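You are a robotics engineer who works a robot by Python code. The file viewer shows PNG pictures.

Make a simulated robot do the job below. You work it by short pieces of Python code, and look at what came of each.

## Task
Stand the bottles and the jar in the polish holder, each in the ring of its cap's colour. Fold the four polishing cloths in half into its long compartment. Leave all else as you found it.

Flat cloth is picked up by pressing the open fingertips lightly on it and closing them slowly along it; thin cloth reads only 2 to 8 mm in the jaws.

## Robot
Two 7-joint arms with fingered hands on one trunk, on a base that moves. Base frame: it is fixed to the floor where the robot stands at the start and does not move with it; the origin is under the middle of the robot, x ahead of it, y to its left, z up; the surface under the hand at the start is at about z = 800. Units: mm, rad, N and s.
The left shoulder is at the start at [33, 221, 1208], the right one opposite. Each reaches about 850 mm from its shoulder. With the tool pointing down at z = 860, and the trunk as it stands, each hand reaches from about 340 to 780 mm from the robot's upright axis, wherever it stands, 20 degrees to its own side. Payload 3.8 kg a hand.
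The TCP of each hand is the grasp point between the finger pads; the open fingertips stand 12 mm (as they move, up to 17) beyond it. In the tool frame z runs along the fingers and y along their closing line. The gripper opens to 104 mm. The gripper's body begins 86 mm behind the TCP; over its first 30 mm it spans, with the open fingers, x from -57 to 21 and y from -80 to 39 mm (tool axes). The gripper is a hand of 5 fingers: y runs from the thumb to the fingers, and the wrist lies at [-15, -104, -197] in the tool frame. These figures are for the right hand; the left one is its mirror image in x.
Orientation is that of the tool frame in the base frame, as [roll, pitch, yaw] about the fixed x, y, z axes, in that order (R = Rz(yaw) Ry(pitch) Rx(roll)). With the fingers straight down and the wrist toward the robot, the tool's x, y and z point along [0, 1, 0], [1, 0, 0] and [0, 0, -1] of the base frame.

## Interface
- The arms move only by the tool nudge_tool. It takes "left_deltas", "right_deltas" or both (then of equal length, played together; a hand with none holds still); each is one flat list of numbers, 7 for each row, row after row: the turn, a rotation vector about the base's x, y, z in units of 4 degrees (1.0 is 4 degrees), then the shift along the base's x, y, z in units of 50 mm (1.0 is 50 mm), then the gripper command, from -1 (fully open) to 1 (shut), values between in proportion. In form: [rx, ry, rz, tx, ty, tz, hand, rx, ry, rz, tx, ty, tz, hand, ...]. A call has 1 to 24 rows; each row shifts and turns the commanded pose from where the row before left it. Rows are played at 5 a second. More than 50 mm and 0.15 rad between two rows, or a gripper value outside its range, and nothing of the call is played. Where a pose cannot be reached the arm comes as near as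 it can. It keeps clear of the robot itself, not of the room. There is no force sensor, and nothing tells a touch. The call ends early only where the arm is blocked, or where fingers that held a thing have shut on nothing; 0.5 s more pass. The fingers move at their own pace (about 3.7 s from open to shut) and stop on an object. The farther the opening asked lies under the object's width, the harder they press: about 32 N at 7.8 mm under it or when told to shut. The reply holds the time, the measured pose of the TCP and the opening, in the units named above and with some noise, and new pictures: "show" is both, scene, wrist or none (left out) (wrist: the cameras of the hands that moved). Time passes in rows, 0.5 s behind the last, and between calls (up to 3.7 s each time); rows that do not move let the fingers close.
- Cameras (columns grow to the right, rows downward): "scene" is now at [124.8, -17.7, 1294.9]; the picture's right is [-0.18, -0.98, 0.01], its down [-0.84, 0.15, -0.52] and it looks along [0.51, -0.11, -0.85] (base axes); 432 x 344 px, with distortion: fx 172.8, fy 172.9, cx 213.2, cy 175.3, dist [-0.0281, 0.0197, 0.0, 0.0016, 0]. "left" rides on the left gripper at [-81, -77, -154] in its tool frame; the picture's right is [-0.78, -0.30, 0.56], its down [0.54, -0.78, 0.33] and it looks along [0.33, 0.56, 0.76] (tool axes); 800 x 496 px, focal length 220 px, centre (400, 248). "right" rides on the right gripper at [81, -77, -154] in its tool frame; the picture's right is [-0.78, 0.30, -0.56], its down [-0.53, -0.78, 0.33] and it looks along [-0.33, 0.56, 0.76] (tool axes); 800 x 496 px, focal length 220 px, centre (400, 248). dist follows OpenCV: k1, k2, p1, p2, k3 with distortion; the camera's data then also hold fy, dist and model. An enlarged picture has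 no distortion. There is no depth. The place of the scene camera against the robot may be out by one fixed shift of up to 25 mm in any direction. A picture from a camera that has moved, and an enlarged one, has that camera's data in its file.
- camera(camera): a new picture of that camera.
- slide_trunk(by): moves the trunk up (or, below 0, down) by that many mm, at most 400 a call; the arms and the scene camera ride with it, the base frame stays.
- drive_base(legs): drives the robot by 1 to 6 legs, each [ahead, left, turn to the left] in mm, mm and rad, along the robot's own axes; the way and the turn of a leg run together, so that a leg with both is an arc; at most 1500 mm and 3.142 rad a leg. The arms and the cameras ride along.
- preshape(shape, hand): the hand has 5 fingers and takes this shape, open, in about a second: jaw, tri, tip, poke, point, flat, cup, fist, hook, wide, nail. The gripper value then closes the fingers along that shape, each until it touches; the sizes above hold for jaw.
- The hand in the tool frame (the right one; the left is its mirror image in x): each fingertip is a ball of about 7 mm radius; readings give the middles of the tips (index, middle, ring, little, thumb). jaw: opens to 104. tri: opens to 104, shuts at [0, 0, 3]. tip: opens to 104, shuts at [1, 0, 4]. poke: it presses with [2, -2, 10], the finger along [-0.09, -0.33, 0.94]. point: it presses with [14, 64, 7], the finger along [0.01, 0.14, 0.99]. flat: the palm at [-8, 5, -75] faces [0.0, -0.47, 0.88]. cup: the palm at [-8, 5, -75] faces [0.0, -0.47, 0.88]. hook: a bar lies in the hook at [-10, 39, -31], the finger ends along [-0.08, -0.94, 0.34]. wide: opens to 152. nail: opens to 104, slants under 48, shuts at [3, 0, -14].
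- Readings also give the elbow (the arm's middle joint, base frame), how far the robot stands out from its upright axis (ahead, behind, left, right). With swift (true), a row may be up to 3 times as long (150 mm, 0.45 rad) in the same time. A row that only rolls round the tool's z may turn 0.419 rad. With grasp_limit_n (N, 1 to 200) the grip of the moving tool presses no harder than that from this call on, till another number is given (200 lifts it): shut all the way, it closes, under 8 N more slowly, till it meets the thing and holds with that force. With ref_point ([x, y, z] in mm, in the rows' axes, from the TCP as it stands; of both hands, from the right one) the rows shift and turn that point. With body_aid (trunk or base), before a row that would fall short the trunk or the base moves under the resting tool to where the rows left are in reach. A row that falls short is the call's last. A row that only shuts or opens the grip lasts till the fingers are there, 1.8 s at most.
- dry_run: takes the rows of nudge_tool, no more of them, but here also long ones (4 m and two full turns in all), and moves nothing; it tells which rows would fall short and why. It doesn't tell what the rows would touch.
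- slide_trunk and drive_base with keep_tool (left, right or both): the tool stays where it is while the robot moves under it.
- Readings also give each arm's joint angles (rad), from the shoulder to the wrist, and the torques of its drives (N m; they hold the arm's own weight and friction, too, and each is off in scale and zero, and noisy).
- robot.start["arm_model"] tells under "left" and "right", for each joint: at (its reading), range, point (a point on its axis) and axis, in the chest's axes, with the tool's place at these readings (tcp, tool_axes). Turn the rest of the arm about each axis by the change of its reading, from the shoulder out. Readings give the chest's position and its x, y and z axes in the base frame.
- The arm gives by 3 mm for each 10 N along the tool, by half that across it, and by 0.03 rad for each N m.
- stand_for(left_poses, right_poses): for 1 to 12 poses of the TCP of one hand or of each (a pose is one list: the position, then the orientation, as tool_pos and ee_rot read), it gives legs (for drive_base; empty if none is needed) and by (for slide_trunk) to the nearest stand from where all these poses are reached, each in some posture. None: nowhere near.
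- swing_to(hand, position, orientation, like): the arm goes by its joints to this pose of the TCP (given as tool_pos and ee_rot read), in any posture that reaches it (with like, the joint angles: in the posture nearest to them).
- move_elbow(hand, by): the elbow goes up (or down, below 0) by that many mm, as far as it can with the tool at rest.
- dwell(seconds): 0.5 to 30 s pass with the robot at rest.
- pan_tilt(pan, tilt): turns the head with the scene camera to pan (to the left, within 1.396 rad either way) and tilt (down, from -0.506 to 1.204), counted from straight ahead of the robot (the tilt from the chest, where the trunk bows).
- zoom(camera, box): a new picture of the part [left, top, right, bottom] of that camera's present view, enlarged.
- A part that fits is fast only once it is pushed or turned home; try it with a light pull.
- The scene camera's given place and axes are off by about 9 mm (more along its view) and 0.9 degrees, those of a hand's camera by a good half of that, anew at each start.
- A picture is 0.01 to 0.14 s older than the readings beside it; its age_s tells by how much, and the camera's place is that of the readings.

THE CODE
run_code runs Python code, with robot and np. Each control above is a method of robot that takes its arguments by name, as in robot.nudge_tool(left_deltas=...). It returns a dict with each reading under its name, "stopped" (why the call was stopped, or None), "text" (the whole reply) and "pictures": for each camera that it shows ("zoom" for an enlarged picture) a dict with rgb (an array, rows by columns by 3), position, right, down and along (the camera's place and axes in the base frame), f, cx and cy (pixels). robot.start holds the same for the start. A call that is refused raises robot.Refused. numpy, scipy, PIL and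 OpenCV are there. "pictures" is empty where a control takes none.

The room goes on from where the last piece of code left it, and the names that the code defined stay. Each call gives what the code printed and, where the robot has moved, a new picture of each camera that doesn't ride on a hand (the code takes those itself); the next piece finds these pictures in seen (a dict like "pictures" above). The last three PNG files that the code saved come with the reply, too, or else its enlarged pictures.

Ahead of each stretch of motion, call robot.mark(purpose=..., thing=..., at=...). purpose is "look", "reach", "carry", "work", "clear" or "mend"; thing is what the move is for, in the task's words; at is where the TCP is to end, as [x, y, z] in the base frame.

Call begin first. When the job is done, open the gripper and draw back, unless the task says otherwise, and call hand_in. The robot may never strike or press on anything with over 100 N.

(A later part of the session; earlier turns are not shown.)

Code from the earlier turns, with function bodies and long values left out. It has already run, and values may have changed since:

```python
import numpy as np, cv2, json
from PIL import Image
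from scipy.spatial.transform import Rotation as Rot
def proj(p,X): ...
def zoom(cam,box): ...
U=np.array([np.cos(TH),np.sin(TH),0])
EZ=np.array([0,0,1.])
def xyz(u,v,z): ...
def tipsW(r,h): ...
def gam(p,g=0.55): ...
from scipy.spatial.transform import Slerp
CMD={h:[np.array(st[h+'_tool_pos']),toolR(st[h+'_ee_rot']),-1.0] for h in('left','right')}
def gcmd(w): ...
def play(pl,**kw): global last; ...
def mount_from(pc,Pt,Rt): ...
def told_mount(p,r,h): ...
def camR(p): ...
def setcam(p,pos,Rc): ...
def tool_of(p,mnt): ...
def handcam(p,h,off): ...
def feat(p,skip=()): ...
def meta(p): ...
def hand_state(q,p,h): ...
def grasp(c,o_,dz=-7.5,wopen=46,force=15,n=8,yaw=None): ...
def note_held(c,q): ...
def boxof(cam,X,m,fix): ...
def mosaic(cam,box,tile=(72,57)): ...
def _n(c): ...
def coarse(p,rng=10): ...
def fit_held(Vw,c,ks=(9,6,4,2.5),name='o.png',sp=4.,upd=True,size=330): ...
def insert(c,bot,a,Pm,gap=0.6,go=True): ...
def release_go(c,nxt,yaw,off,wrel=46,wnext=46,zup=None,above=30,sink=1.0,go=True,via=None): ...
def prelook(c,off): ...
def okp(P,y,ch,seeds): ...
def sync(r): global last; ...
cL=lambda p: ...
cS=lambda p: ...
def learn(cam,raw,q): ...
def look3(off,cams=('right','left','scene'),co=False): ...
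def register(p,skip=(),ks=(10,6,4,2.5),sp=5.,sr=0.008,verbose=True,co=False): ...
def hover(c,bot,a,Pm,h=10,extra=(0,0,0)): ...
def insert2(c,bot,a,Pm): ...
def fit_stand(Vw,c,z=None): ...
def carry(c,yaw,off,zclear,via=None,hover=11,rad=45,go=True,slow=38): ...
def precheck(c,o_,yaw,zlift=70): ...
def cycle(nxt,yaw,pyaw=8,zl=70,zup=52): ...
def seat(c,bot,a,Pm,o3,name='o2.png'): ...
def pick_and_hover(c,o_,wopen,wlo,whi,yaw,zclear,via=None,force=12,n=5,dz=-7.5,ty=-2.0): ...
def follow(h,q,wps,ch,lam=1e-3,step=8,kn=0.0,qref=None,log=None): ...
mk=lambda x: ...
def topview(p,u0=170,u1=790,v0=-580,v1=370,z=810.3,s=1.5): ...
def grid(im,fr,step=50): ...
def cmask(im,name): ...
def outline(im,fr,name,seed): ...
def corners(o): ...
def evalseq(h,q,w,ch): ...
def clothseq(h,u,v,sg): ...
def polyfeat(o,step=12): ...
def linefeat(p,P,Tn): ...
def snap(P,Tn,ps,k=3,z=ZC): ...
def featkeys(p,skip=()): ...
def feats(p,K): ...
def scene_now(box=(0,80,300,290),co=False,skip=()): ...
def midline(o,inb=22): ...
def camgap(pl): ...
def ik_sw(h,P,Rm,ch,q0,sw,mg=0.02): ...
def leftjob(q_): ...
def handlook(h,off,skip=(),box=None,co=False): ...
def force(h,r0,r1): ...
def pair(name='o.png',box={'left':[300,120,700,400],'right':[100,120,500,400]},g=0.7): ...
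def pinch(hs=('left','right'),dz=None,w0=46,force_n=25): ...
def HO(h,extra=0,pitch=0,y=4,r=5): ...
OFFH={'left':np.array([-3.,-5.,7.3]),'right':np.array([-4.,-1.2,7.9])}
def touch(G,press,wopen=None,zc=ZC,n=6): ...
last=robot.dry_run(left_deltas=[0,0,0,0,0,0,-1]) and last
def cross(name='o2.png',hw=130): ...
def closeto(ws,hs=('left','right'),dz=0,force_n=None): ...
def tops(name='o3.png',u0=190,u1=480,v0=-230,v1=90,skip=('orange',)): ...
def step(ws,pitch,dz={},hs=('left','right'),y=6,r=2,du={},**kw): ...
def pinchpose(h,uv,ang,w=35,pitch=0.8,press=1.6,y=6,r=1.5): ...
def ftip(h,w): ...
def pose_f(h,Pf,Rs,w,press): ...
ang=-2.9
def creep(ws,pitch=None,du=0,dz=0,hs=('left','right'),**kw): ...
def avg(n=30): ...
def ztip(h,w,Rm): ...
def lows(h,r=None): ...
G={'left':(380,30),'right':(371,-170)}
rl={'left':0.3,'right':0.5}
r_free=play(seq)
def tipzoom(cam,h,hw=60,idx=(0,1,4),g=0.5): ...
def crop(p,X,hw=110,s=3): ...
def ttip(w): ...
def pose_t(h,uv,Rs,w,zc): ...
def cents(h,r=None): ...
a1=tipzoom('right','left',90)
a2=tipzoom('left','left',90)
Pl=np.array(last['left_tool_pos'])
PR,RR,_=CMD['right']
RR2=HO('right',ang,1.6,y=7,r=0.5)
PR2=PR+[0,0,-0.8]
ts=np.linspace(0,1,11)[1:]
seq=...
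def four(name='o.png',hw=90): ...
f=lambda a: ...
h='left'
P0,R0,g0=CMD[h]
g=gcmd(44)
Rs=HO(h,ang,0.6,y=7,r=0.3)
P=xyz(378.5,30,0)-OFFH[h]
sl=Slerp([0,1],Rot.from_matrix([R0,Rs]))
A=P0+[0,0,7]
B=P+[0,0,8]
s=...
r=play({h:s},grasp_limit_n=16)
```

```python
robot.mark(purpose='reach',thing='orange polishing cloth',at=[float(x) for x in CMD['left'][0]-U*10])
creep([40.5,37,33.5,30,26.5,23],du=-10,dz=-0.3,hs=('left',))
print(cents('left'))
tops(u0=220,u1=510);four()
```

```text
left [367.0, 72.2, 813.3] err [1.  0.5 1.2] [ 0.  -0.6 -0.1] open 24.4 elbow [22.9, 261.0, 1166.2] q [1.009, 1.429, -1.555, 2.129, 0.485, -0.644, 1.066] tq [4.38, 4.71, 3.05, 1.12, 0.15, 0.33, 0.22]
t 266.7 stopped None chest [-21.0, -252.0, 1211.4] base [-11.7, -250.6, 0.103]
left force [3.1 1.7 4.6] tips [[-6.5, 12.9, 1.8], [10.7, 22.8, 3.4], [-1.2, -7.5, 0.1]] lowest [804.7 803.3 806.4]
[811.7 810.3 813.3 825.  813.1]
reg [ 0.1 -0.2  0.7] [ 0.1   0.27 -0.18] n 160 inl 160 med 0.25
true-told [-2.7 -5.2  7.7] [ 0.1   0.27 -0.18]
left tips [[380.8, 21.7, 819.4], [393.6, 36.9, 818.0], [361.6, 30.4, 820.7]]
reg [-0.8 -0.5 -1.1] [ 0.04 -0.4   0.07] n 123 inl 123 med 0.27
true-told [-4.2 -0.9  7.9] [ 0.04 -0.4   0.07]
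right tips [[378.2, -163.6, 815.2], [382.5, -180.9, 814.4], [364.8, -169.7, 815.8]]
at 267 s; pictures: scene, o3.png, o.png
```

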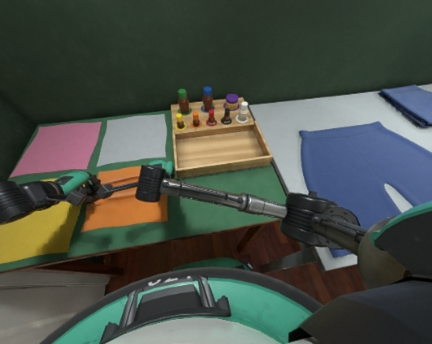

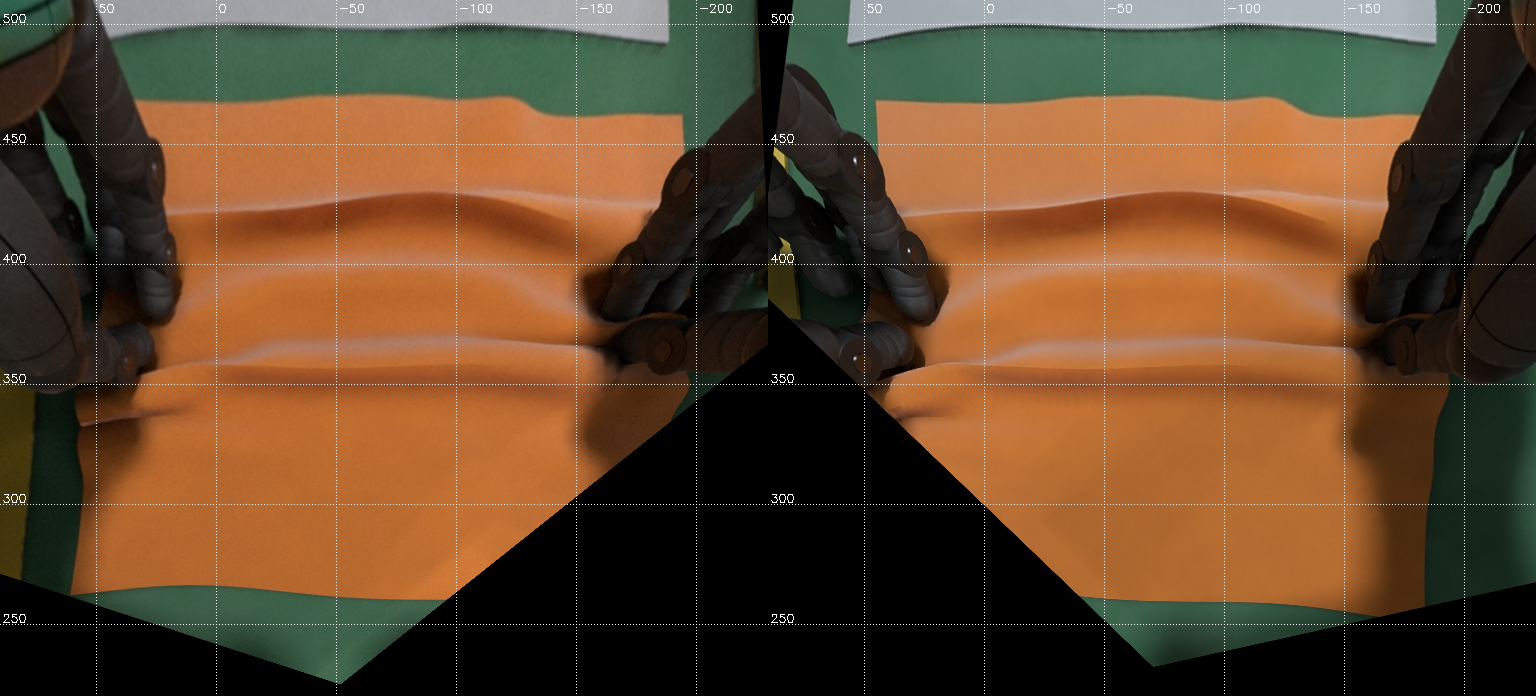

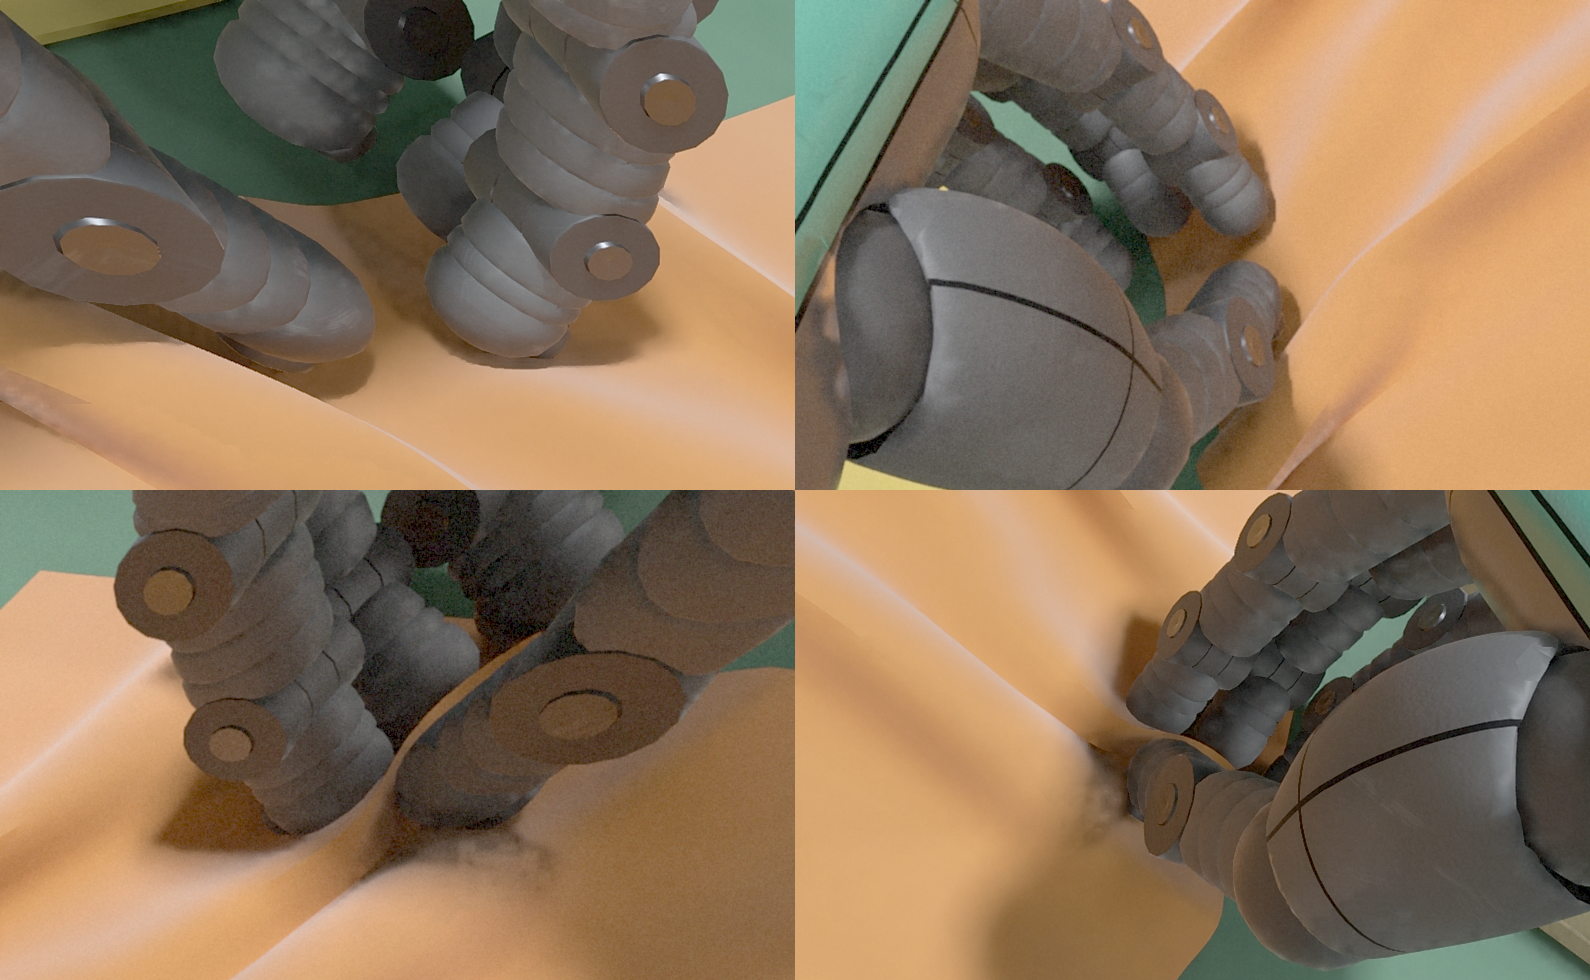

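```python
P0,R0,g=CMD['left'];PR,RR,gR=CMD['right']
ts=np.array([0.04,0.14,0.3,0.5,0.7,0.86,0.96,1])
seq={'left':[(P0+U*32*t,R0,g) for t in ts],'right':[(PR+EZ*40*t,RR,gR) for t in ts]}
print(camgap(seq))
robot.mark(purpose='mend',thing='orange polishing cloth',at=[float(x) for x in seq['left'][-1][0]])
r=play(seq)
if r['stopped']: sync(r)
for h in G: print(h,cents(h),r[h+'_fingertips'],force(h,r_free,r).round(1))
tops(u0=220,u1=510);four(hw=130)
```

```text
[59, 59, 59, 61, 65, 69, 71, 72]
left [396.0, 73.5, 813.4] err [-1.9 -1.4  1.3] [-0.1 -0.2  0.1] open 20.4 elbow [43.1, 257.1, 1156.1] q [1.04, 1.353, -1.534, 2.035, 0.586, -0.651, 0.983] tq [6.45, 5.52, 4.42, -1.05, -0.81, 0.3, 0.13]
right [389.6, -131.3, 848.7] err [-0.7  0.3 -0.1] [ 0.1  0.  -0.2] open 8.4 elbow [209.0, -478.2, 967.9] q [0.642, 0.185, -1.154, 1.85, -0.007, -1.593, 1.115] tq [8.31, -3.58, 4.5, 7.97, -0.71, 0.17, 0.06]
t 268.8 stopped None chest [-21.8, -252.1, 1211.4] base [-11.5, -250.6, 0.103]
left [810.4 810.3 813.2 824.9 812.5] [[-6.3, 15.7, 3.2], [11.6, 15.6, 3.2], [28.0, 18.6, 0.2], [42.9, 20.7, -11.5], [0.0, -9.9, 0.8]] [-3.7 -0.8  6.4]
right [846.5 845.4 847.5 860.9 847.2] [[5.4, 7.7, 2.5], [-11.0, 8.9, 3.5], [-27.3, 5.5, 1.1], [-43.2, 8.1, -12.4], [1.2, -6.1, 1.3]] [-0.6  0.3  0.9]
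reg [-0.5  0.8  0.8] [-0.02  0.3  -0.27] n 150 inl 149 med 0.33
true-told [-3.3 -4.7  7.6] [-0.02  0.3  -0.27]
left tips [[412.1, 20.4, 818.0], [415.0, 38.0, 817.9], [387.9, 31.0, 820.0]]
reg [-0.8 -1.1 -2.1] [-0.02 -0.45  0.21] n 200 inl 197 med 0.2
true-told [-3.9 -1.5  7. ] [-0.02 -0.45  0.21]
right tips [[377.9, -164.7, 853.5], [380.3, -181.0, 852.4], [364.4, -169.8, 854.3]]
Traceback (most recent call last):
  File "code110", line 10, in <module>
    tops(u0=220,u1=510);four(hw=130)
                        ~~~~^^^^^^^^
  File "code107", line 12, in four
    a=[f(tipzoom(c,h,hw)) for c,h in(('right','left'),('left','left'),('left','right'),('right','right'))]
         ~~~~~~~^^^^^^^^
  File "code102", line 5, in tipzoom
    return gam(zoom(cam,[int(c_[0]-hw),int(c_[1]-hh),int(c_[0]+hw),int(c_[1]+hh)]),g)['rgb'][:490,:795]
               ~~~~^^^^^^^^^^^^^^^^^^^^^^^^^^^^^^^^^^^^^^^^^^^^^^^^^^^^^^^^^^^^^^^
  File "code2", line 30, in zoom
    def zoom(cam,box): return robot.zoom(camera=cam,box=list(box))['pictures']['zoom']
                              ~~~~~~~~~~^^^^^^^^^^^^^^^^^^^^^^^^^^
Refused: -39 is not a number from 0 to 496
at 269 s; pictures: scene, o3.png
```

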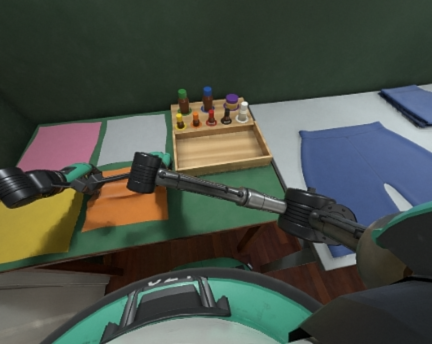

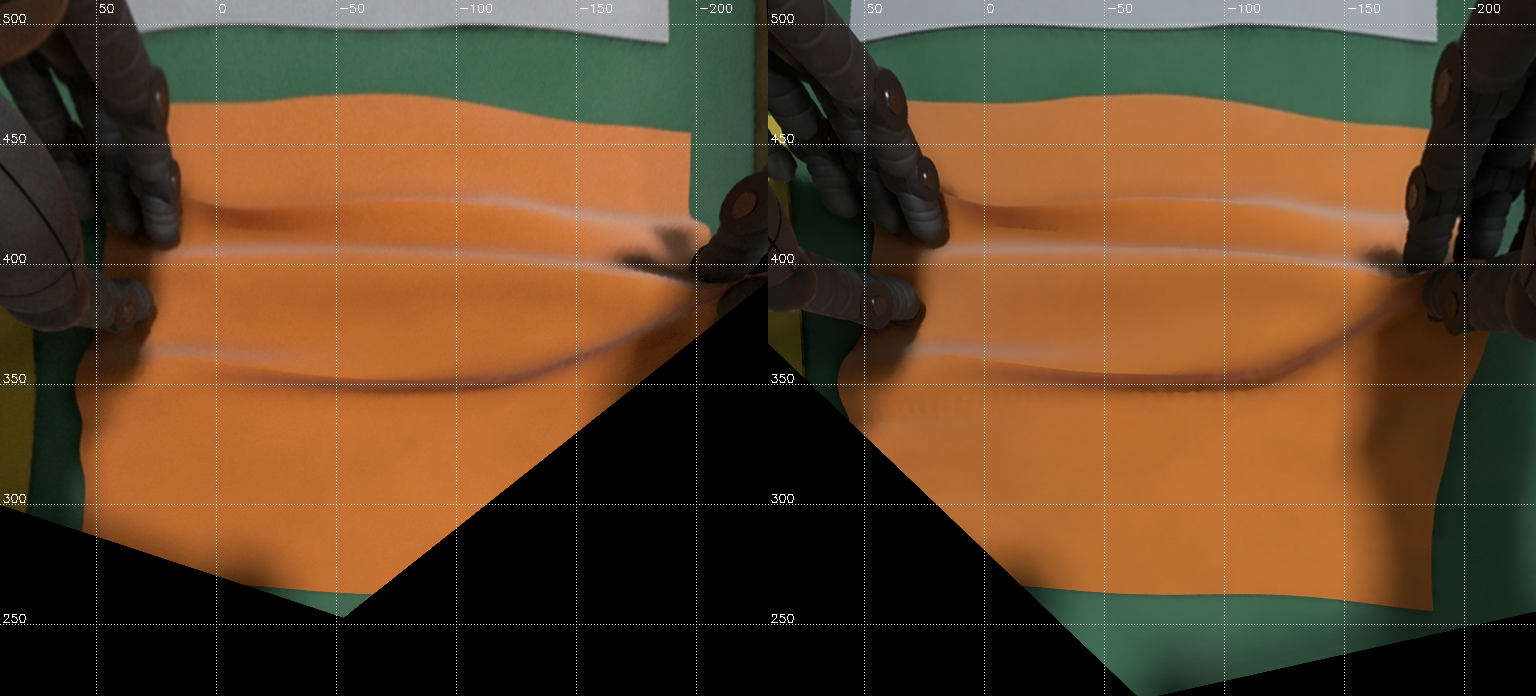

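```python
def tipzoom(cam,h,hw=60,idx=(0,1,4),g=0.5):
    tw=(tipsW(last,h)+OFFH[h])[list(idx)];p0=handcam(robot.camera(camera=cam)['pictures'][cam],cam,OFFH[cam])
    uv=proj(p0,tw);c_=(uv.min(0)+uv.max(0))/2;hh=int(hw*0.62);c_=np.clip(c_,[hw,hh],[800-hw,496-hh])
    return gam(zoom(cam,[int(c_[0]-hw),int(c_[1]-hh),int(c_[0]+hw),int(c_[1]+hh)]),g)['rgb'][:490,:795]
four(hw=190)
ps=scene_now(skip=('orange',))
im,fr=topview(ps,180,540,-240,110,s=2.4)
Image.fromarray(grid(im,fr)).save('o2.png')
```

```text
reg [-0.   0.1 -0.2] [-0.   -0.01 -0.  ] n 608 inl 606 med 0.27
at 269 s; pictures: o.png, o2.png
```

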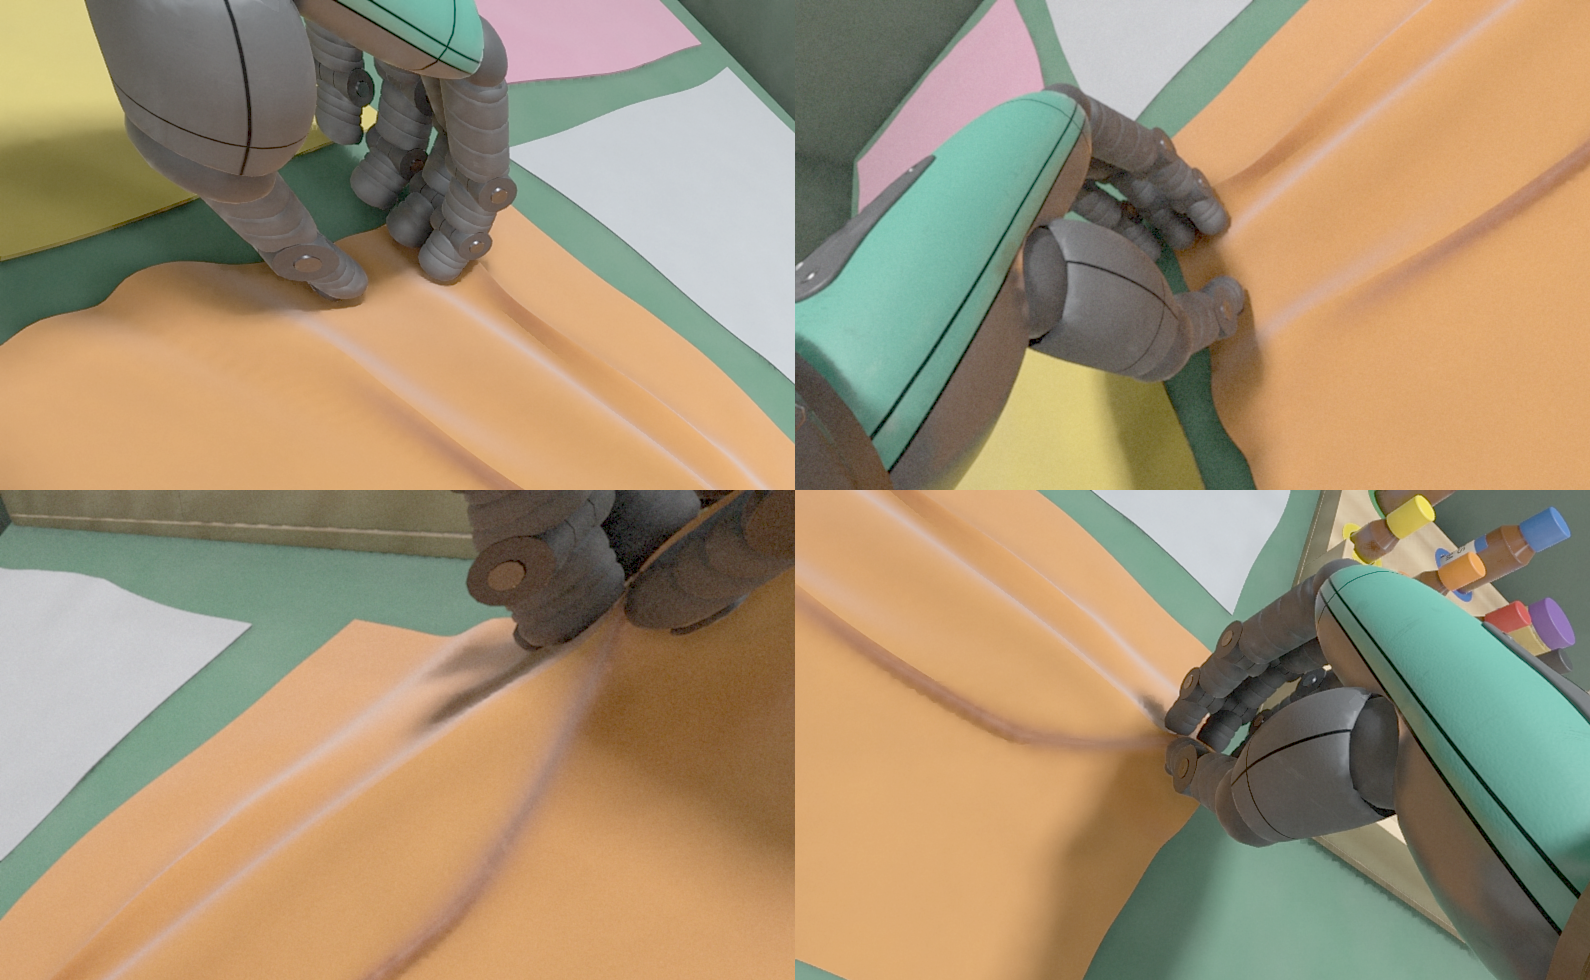

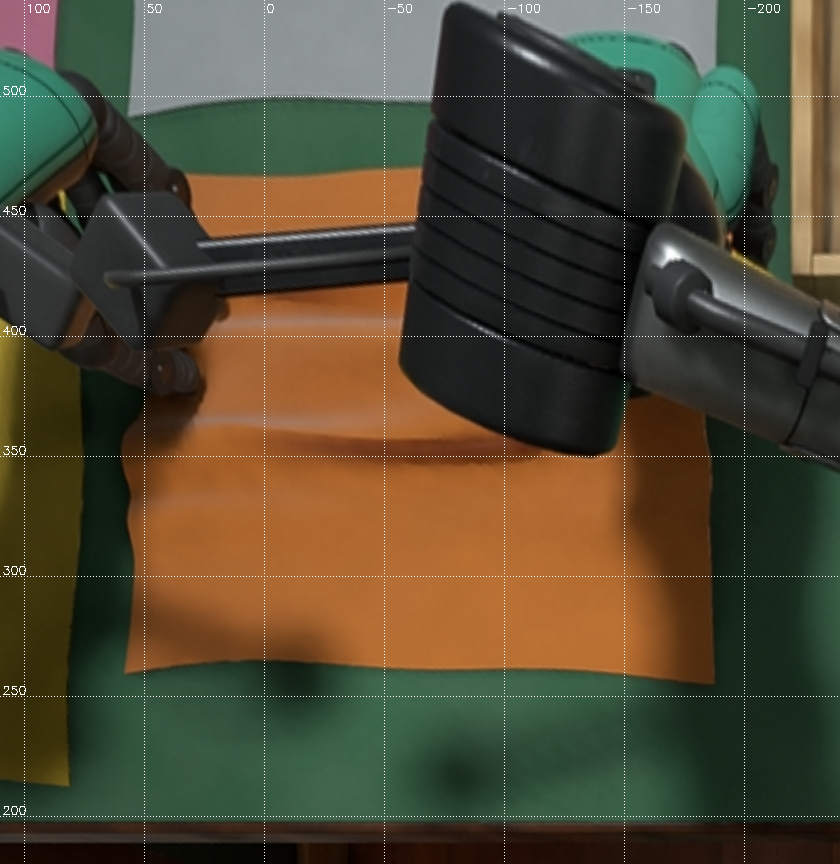

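```python
h='left';P0,R0,g0=CMD[h]
Pf=np.array(last[h+'_tool_pos'])+R0@np.array([2.5,15.6,3.2])
s=[]
for p,wc,wa,d in((-5,23,18,0),(-10,23,18,0),(-14,60,18,0),(-14,60,23,0),(-14,60,29,0),(-14,60,34,0),(-14,60,40,0),(-14,60,46,1),(-14,60,51,3),(-14,60,57,7),(-14,60,60,12),(-14,60,60,17),(-14,60,60,21),(-14,60,60,23)):
    Rs=HO(h,ang,p,y=7,r=0.3);s.append((pose_f(h,Pf-U*d,Rs,wa,1.6),Rs,gcmd(wc)))
print(camgap({'left':s,'right':[CMD['right']]*len(s)}),[x[0].round(0).tolist() for x in s])
robot.mark(purpose='work',thing='orange polishing cloth',at=[float(x) for x in s[-1][0]])
r=play({h:s})
if r['stopped']: sync(r)
print(cents(h),r[h+'_fingertips'],r['right_opening'])
tops(u0=220,u1=510);four(hw=170)
```

```text
[71, 77, 84, 82, 80, 78, 76, 74, 71, 67, 64, 61, 59, 59] [[396.0, 74.0, 815.0], [397.0, 73.0, 816.0], [397.0, 73.0, 817.0], [395.0, 74.0, 818.0], [392.0, 74.0, 818.0], [389.0, 74.0, 819.0], [386.0, 74.0, 820.0], [383.0, 74.0, 820.0], [378.0, 74.0, 821.0], [371.0, 74.0, 822.0], [365.0, 74.0, 822.0], [360.0, 73.0, 822.0], [356.0, 73.0, 822.0], [354.0, 73.0, 822.0]]
STOPPED time_s: 270.1
left_tool_pos: [397.1, 73.9, 815.3]
left_ee_rot: [3.124, 0.007, 1.499]
left_opening: 24.6
left_shape: jaw
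left_fingertips: [[-7.0, 22.1, 4.7], [10.6, 20.4, 3.8], [28.0, 18.6, 0.2], [42.9, 20.7, -11.5], [0.1, -23.0, 3.0]]
left_joint angles: [1.042, 1.354, -1.531, 2.04, 0.586, -0.654, 0.983]
left_joint torques: [6.77, 5.04, 4.78, -0.22, -0.54, 0.41, 0.12]
left_elbow: [42.1, 257.0, 1156.8]
right_tool_pos: [390.3, -131.2, 848.2]
right_ee_rot: [3.116, -0.009, 1.738]
right_opening: 8.4
right_shape: jaw
right_fingertips: [[5.4, 7.7, 2.5], [-11.0, 8.9, 3.5], [-27.3, 5.5, 1.1], [-43.2, 8.1, -12.4], [1.2, -6.1, 1.3]]
right_joint angles: [0.642, 0.185, -1.154, 1.85, -0.007, -1.593, 1.115]
right_joint torques: [8.46, -3.92, 4.37, 7.85, -0.73, 0.15, 0.06]
right_elbow: [209.0, -478.2, 967.9]
left joints allow a turn about the tool's z of: [0.175, -2.443]
trunk travel left (down, up): [-283.0, 174.0]
robot x, y, heading: [-11.7, -250.6, 0.103]
stands out: [500.0, 350.0, 570.0, 330.0]
chest position: [-20.9, -251.6, 1211.2]
chest axes: [[0.9915, 0.1024, -0.0807], [-0.1028, 0.9947, -0.0001], [0.0802, 0.0084, 0.9967]]
head pan, tilt: [-0.185, 0.941]
stopped in row 1 (left hand): the held thing left the tool; the commanded pose is now the measured one
left [397.1, 73.9, 815.3] err [43.2  1.3 -6.7] [ -1.2 -15.    0.1] open 24.6 elbow [42.1, 257.0, 1156.8] q [1.042, 1.354, -1.531, 2.04, 0.586, -0.654, 0.983] tq [6.77, 5.04, 4.78, -0.22, -0.54, 0.41, 0.12]
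t 270.1 stopped stopped in row 1 (left hand): the held thing left the tool; the commanded pose is now the measured one chest [-20.9, -251.6, 1211.2] base [-11.7, -250.6, 0.103]
left [397.1, 73.9, 815.3] err [0. 0. 0.] [0. 0. 0.] open 24.6 elbow [42.1, 257.0, 1156.8] q [1.042, 1.354, -1.531, 2.04, 0.586, -0.654, 0.983] tq [6.77, 5.04, 4.78, -0.22, -0.54, 0.41, 0.12]
right [390.3, -131.2, 848.2] err [0. 0. 0.] [0. 0. 0.] open 8.4 elbow [209.0, -478.2, 967.9] q [0.642, 0.185, -1.154, 1.85, -0.007, -1.593, 1.115] tq [8.46, -3.92, 4.37, 7.85, -0.73, 0.15, 0.06]
t 270.1 stopped stopped in row 1 (left hand): the held thing left the tool; the commanded pose is now the measured one chest [-20.9, -251.6, 1211.2] base [-11.7, -250.6, 0.103]
[810.9 811.7 815.2 826.9 812. ] [[-7.0, 22.1, 4.7], [10.6, 20.4, 3.8], [28.0, 18.6, 0.2], [42.9, 20.7, -11.5], [0.1, -23.0, 3.0]] 8.4
reg [-0.6 -0.   0.6] [ 0.07  0.26 -0.19] n 153 inl 151 med 0.28
true-told [-3.4 -5.1  7.5] [ 0.07  0.26 -0.19]
left tips [[419.2, 18.4, 818.5], [420.5, 36.0, 819.3], [376.0, 33.1, 819.4]]
reg [-0.8 -1.1 -2.2] [-0.03 -0.45  0.2 ] n 199 inl 197 med 0.22
true-told [-3.9 -1.5  7. ] [-0.03 -0.45  0.2 ]
right tips [[378.6, -164.7, 853.0], [381.0, -180.9, 851.8], [365.1, -169.8, 853.8]]
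at 270 s; pictures: scene, o3.png, o.png
```

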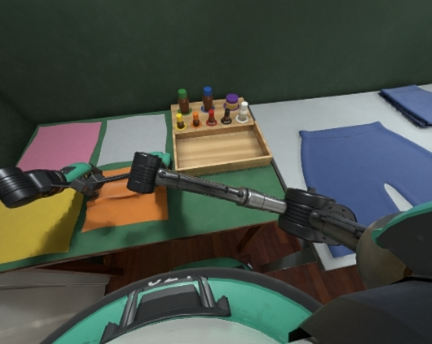

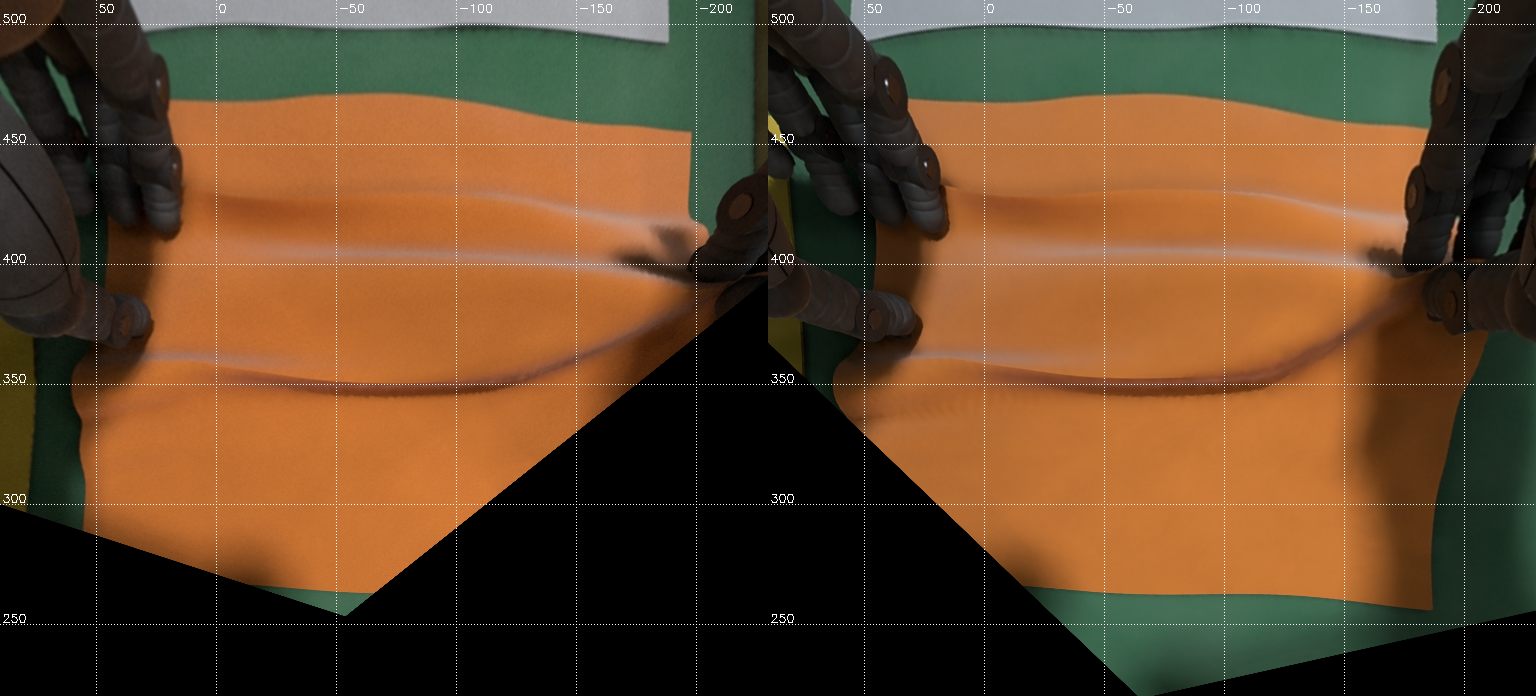

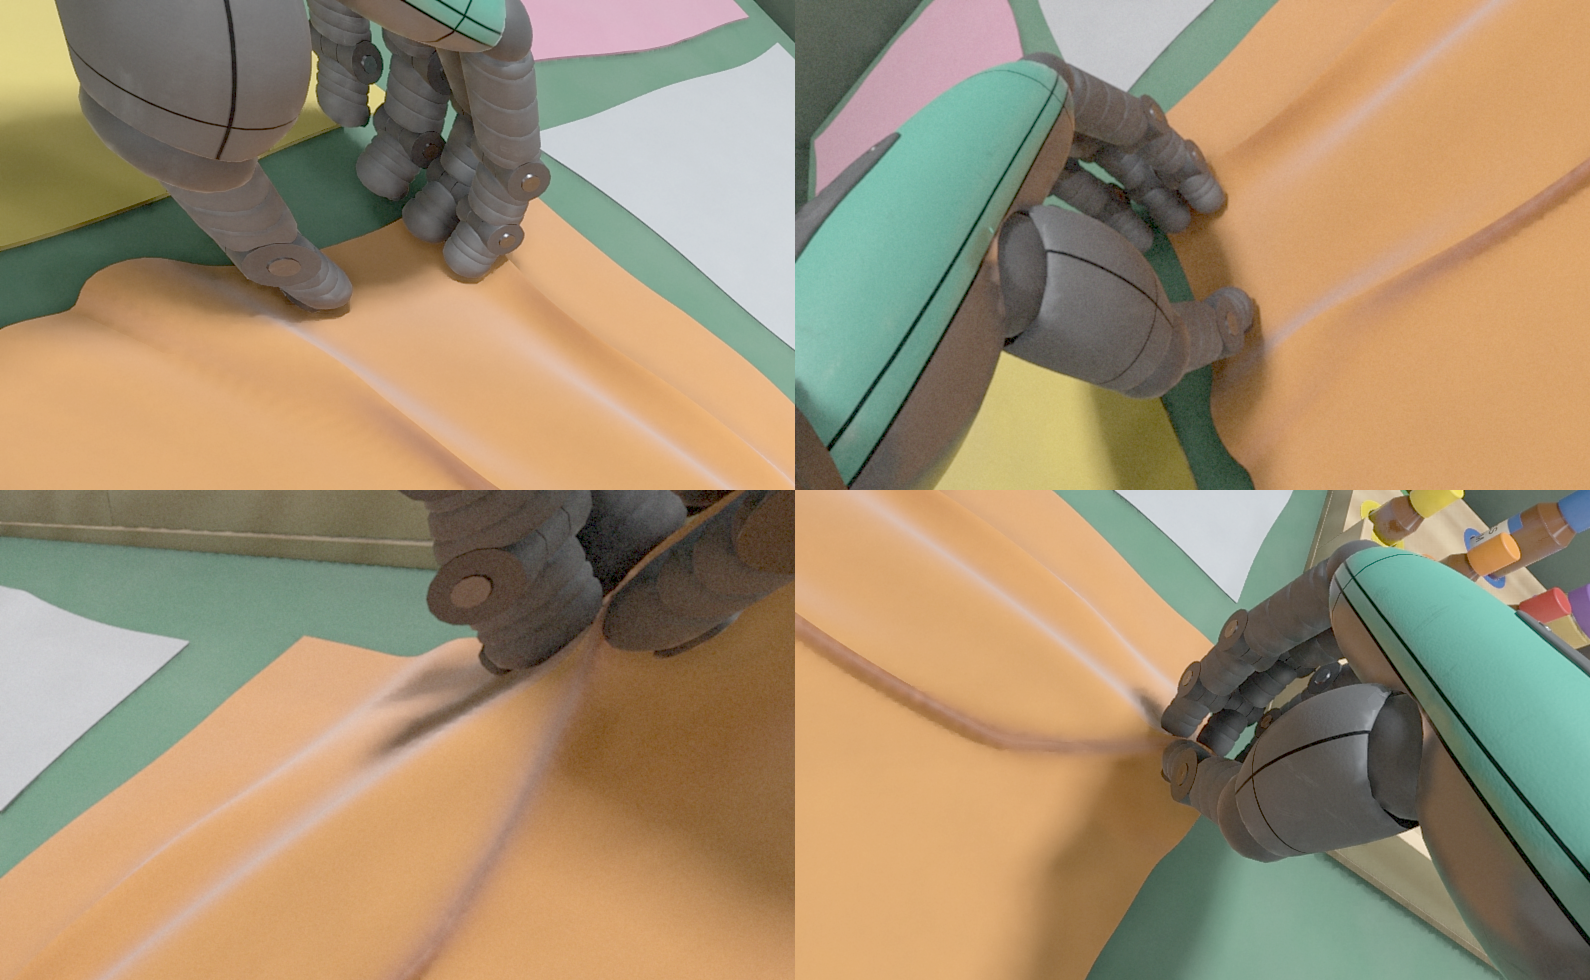

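```python
h='left';P0,R0,g0=CMD[h];g0=gcmd(24);g=gcmd(36);rl['left']=-1.3
Rs=HO(h,ang,0.7,y=7,r=rl['left']);P=xyz(375.5,30,0)-OFFH[h];P[2]=812.2
sl=Slerp([0,1],Rot.from_matrix([R0,Rs]));A=P0+[0,0,13];B=P+[0,0,15]
s=[(P0+[0,0,7],R0,g0),(A,R0,g0)]+[(A+(B-A)*t,sl(t).as_matrix(),g) for t in (0.25,0.6,0.9,1)]+[(P+[0,0,8],Rs,g),(P+[0,0,3],Rs,g),(P+[0,0,0.5],Rs,g),(P,Rs,g)]
print(P,camgap({'left':s,'right':[CMD['right']]*len(s)}))
robot.mark(purpose='reach',thing='orange polishing cloth',at=[float(x) for x in P])
r=play({h:s},grasp_limit_n=22)
if r['stopped']: sync(r)
print(cents(h),r[h+'_fingertips'],force(h,r_free,r).round(1),r['right_opening'])
tops(u0=220,u1=510);four(hw=120)
```

```text
[372.97634435  72.38365853 812.2       ] [66, 64, 62, 59, 58, 58, 61, 64, 65, 65]
left [373.4, 72.1, 814.6] err [ 0.4 -0.3  2.4] [ 0.   0.1 -0. ] open 33.6 elbow [30.0, 260.1, 1162.1] q [1.004, 1.4, -1.529, 2.115, 0.506, -0.689, 1.035] tq [5.36, 4.55, 3.77, -0.92, -0.34, 0.2, 0.04]
t 272.4 stopped None chest [-21.8, -252.2, 1211.6] base [-11.7, -250.6, 0.103]
[810.3 811.3 815.3 827.7 811.4] [[-5.9, 25.2, 4.3], [11.6, 25.3, 3.8], [28.3, 25.6, 0.2], [42.5, 27.9, -11.9], [-0.5, -25.7, 3.0]] [-2.3 -0.1  8.3] 8.4
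reg [-0.1 -0.   0.8] [ 0.06  0.26 -0.19] n 157 inl 155 med 0.27
true-told [-2.9 -5.1  7.7] [ 0.06  0.26 -0.19]
left tips [[399.2, 19.6, 818.1], [402.3, 36.8, 819.0], [350.0, 33.6, 819.0]]
reg [-0.8 -1.3 -2.2] [-0.02 -0.45  0.22] n 202 inl 197 med 0.21
true-told [-3.8 -1.6  7. ] [-0.02 -0.45  0.22]
right tips [[378.1, -165.0, 853.3], [380.5, -181.2, 852.2], [364.6, -170.1, 854.1]]
at 272 s; pictures: scene, o3.png, o.png
```

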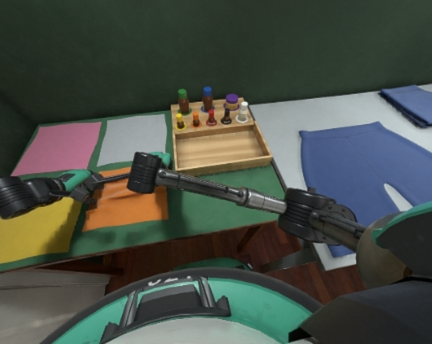

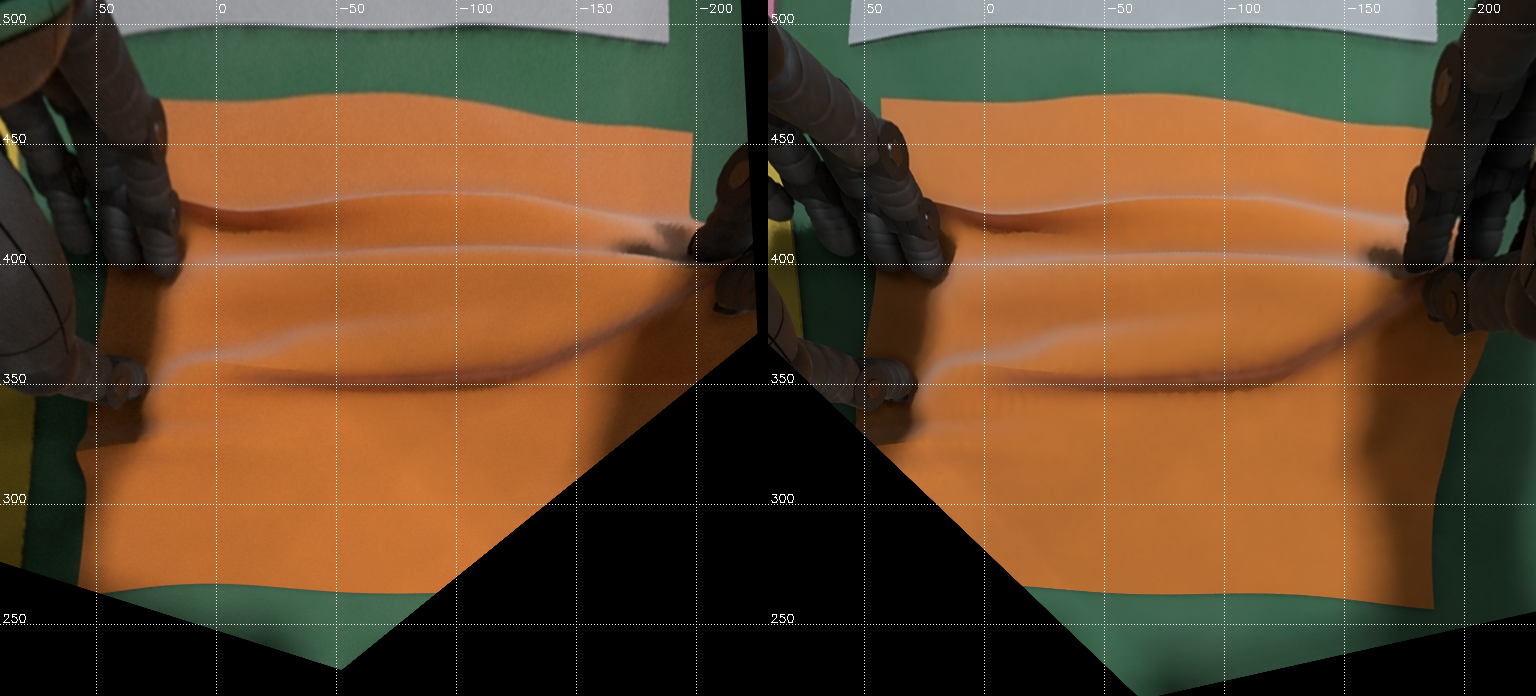

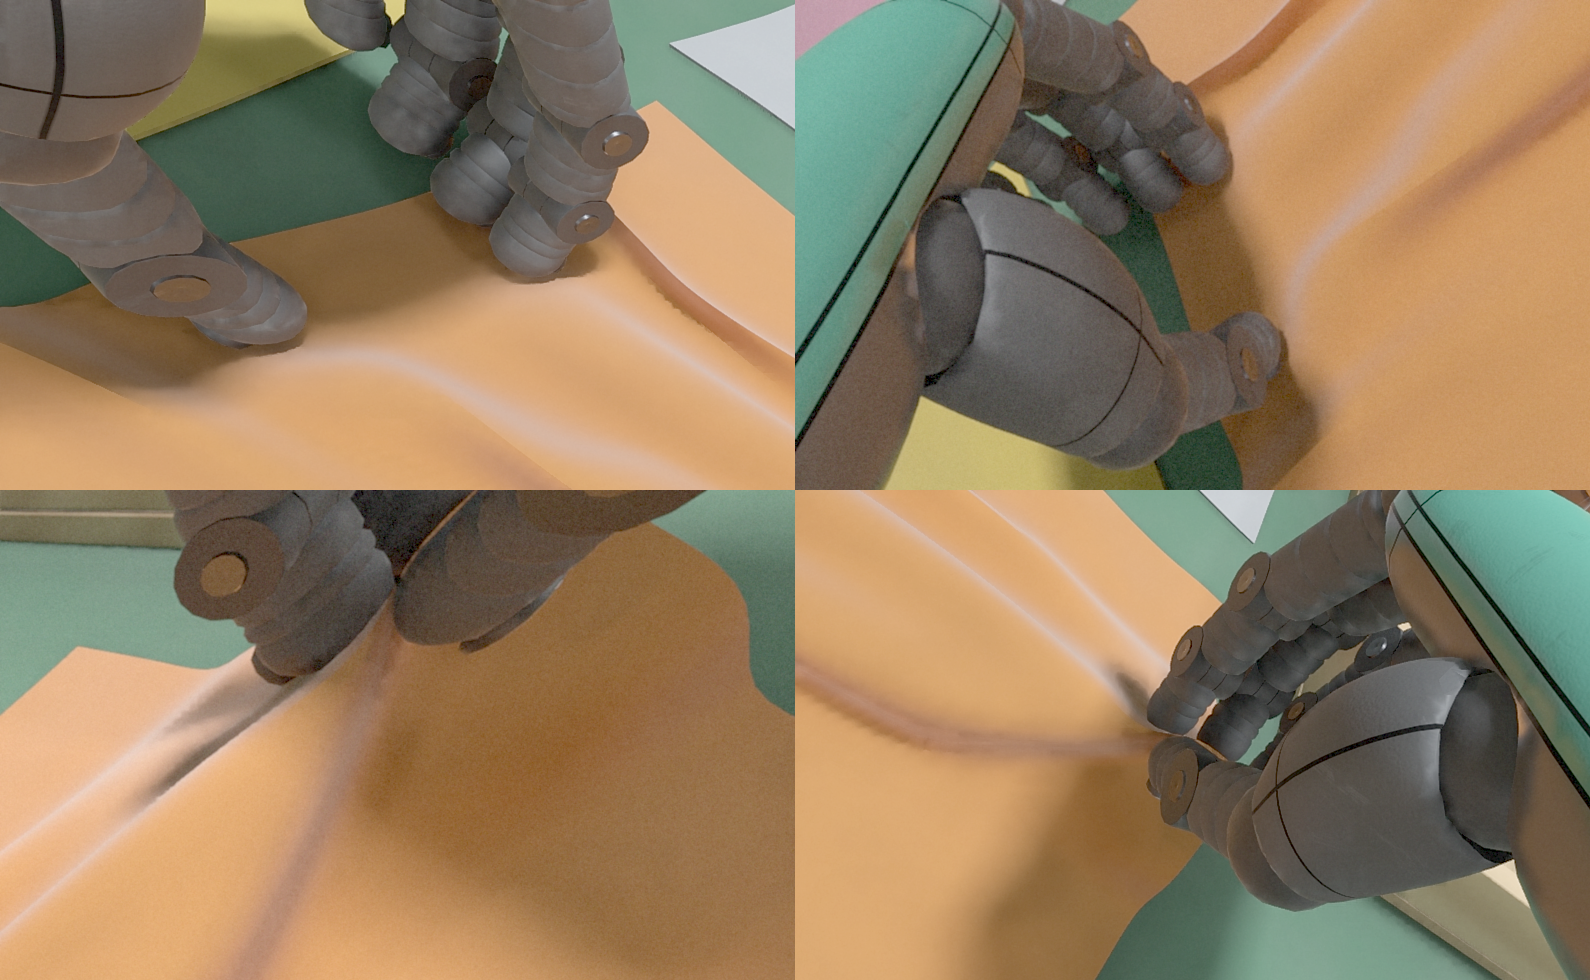

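```python
robot.mark(purpose='reach',thing='orange polishing cloth',at=[float(x) for x in CMD['left'][0]-U*3])
CMD['left'][2]=gcmd(36)
play({'left':[(CMD['left'][0]+[0,0,0.7],CMD['left'][1],gcmd(36))]}) if False else None
P0,R0,g=CMD['left'];R1=HO('left',ang,1.3,y=7,r=rl['left']);sl=Slerp([0,1],Rot.from_matrix([R0,R1]))
ws=[36,32,28.5,25]
r=play({'left':[(P0+[0,0,0.7]-U*i,sl(i/3).as_matrix(),gcmd(w)) for i,w in enumerate(ws)]})
if r['stopped']: sync(r)
print(cents(h),r[h+'_fingertips'],force(h,r_free,r).round(1),r['right_opening'])
tops(u0=220,u1=510);four(hw=120)
```

```text
left [371.0, 72.0, 813.2] err [ 1.  -0.1  0.3] [-0.1 -0.1  0.1] open 17.0 elbow [27.0, 259.9, 1163.2] q [0.988, 1.412, -1.531, 2.129, 0.461, -0.677, 1.07] tq [5.52, 6.28, 4.17, 0.73, -0.4, 0.27, 0.1]
t 273.9 stopped None chest [-20.7, -252.1, 1211.4] base [-11.7, -250.6, 0.103]
[811.3 811.6 812.8 826.5 813.4] [[-5.5, 14.0, 2.1], [11.1, 15.2, 2.2], [28.5, 12.5, 1.3], [43.3, 15.4, -12.0], [-1.0, -4.0, -0.3]] [ 2.5 -0.5  1.5] 8.4
reg [0.1 0.6 0.9] [-0.    0.27 -0.26] n 164 inl 163 med 0.25
true-told [-2.6 -4.8  7.7] [-0.    0.27 -0.26]
left tips [[386.2, 22.3, 819.1], [390.2, 38.5, 819.3], [369.1, 29.8, 821.1]]
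reg [-0.7 -1.5 -2.3] [ 0.   -0.47  0.24] n 200 inl 199 med 0.19
true-told [-3.7 -1.7  6.8] [ 0.   -0.47  0.24]
right tips [[378.9, -164.9, 852.8], [381.2, -181.2, 851.6], [365.4, -170.1, 853.6]]
at 274 s; pictures: scene, o3.png, o.png
```

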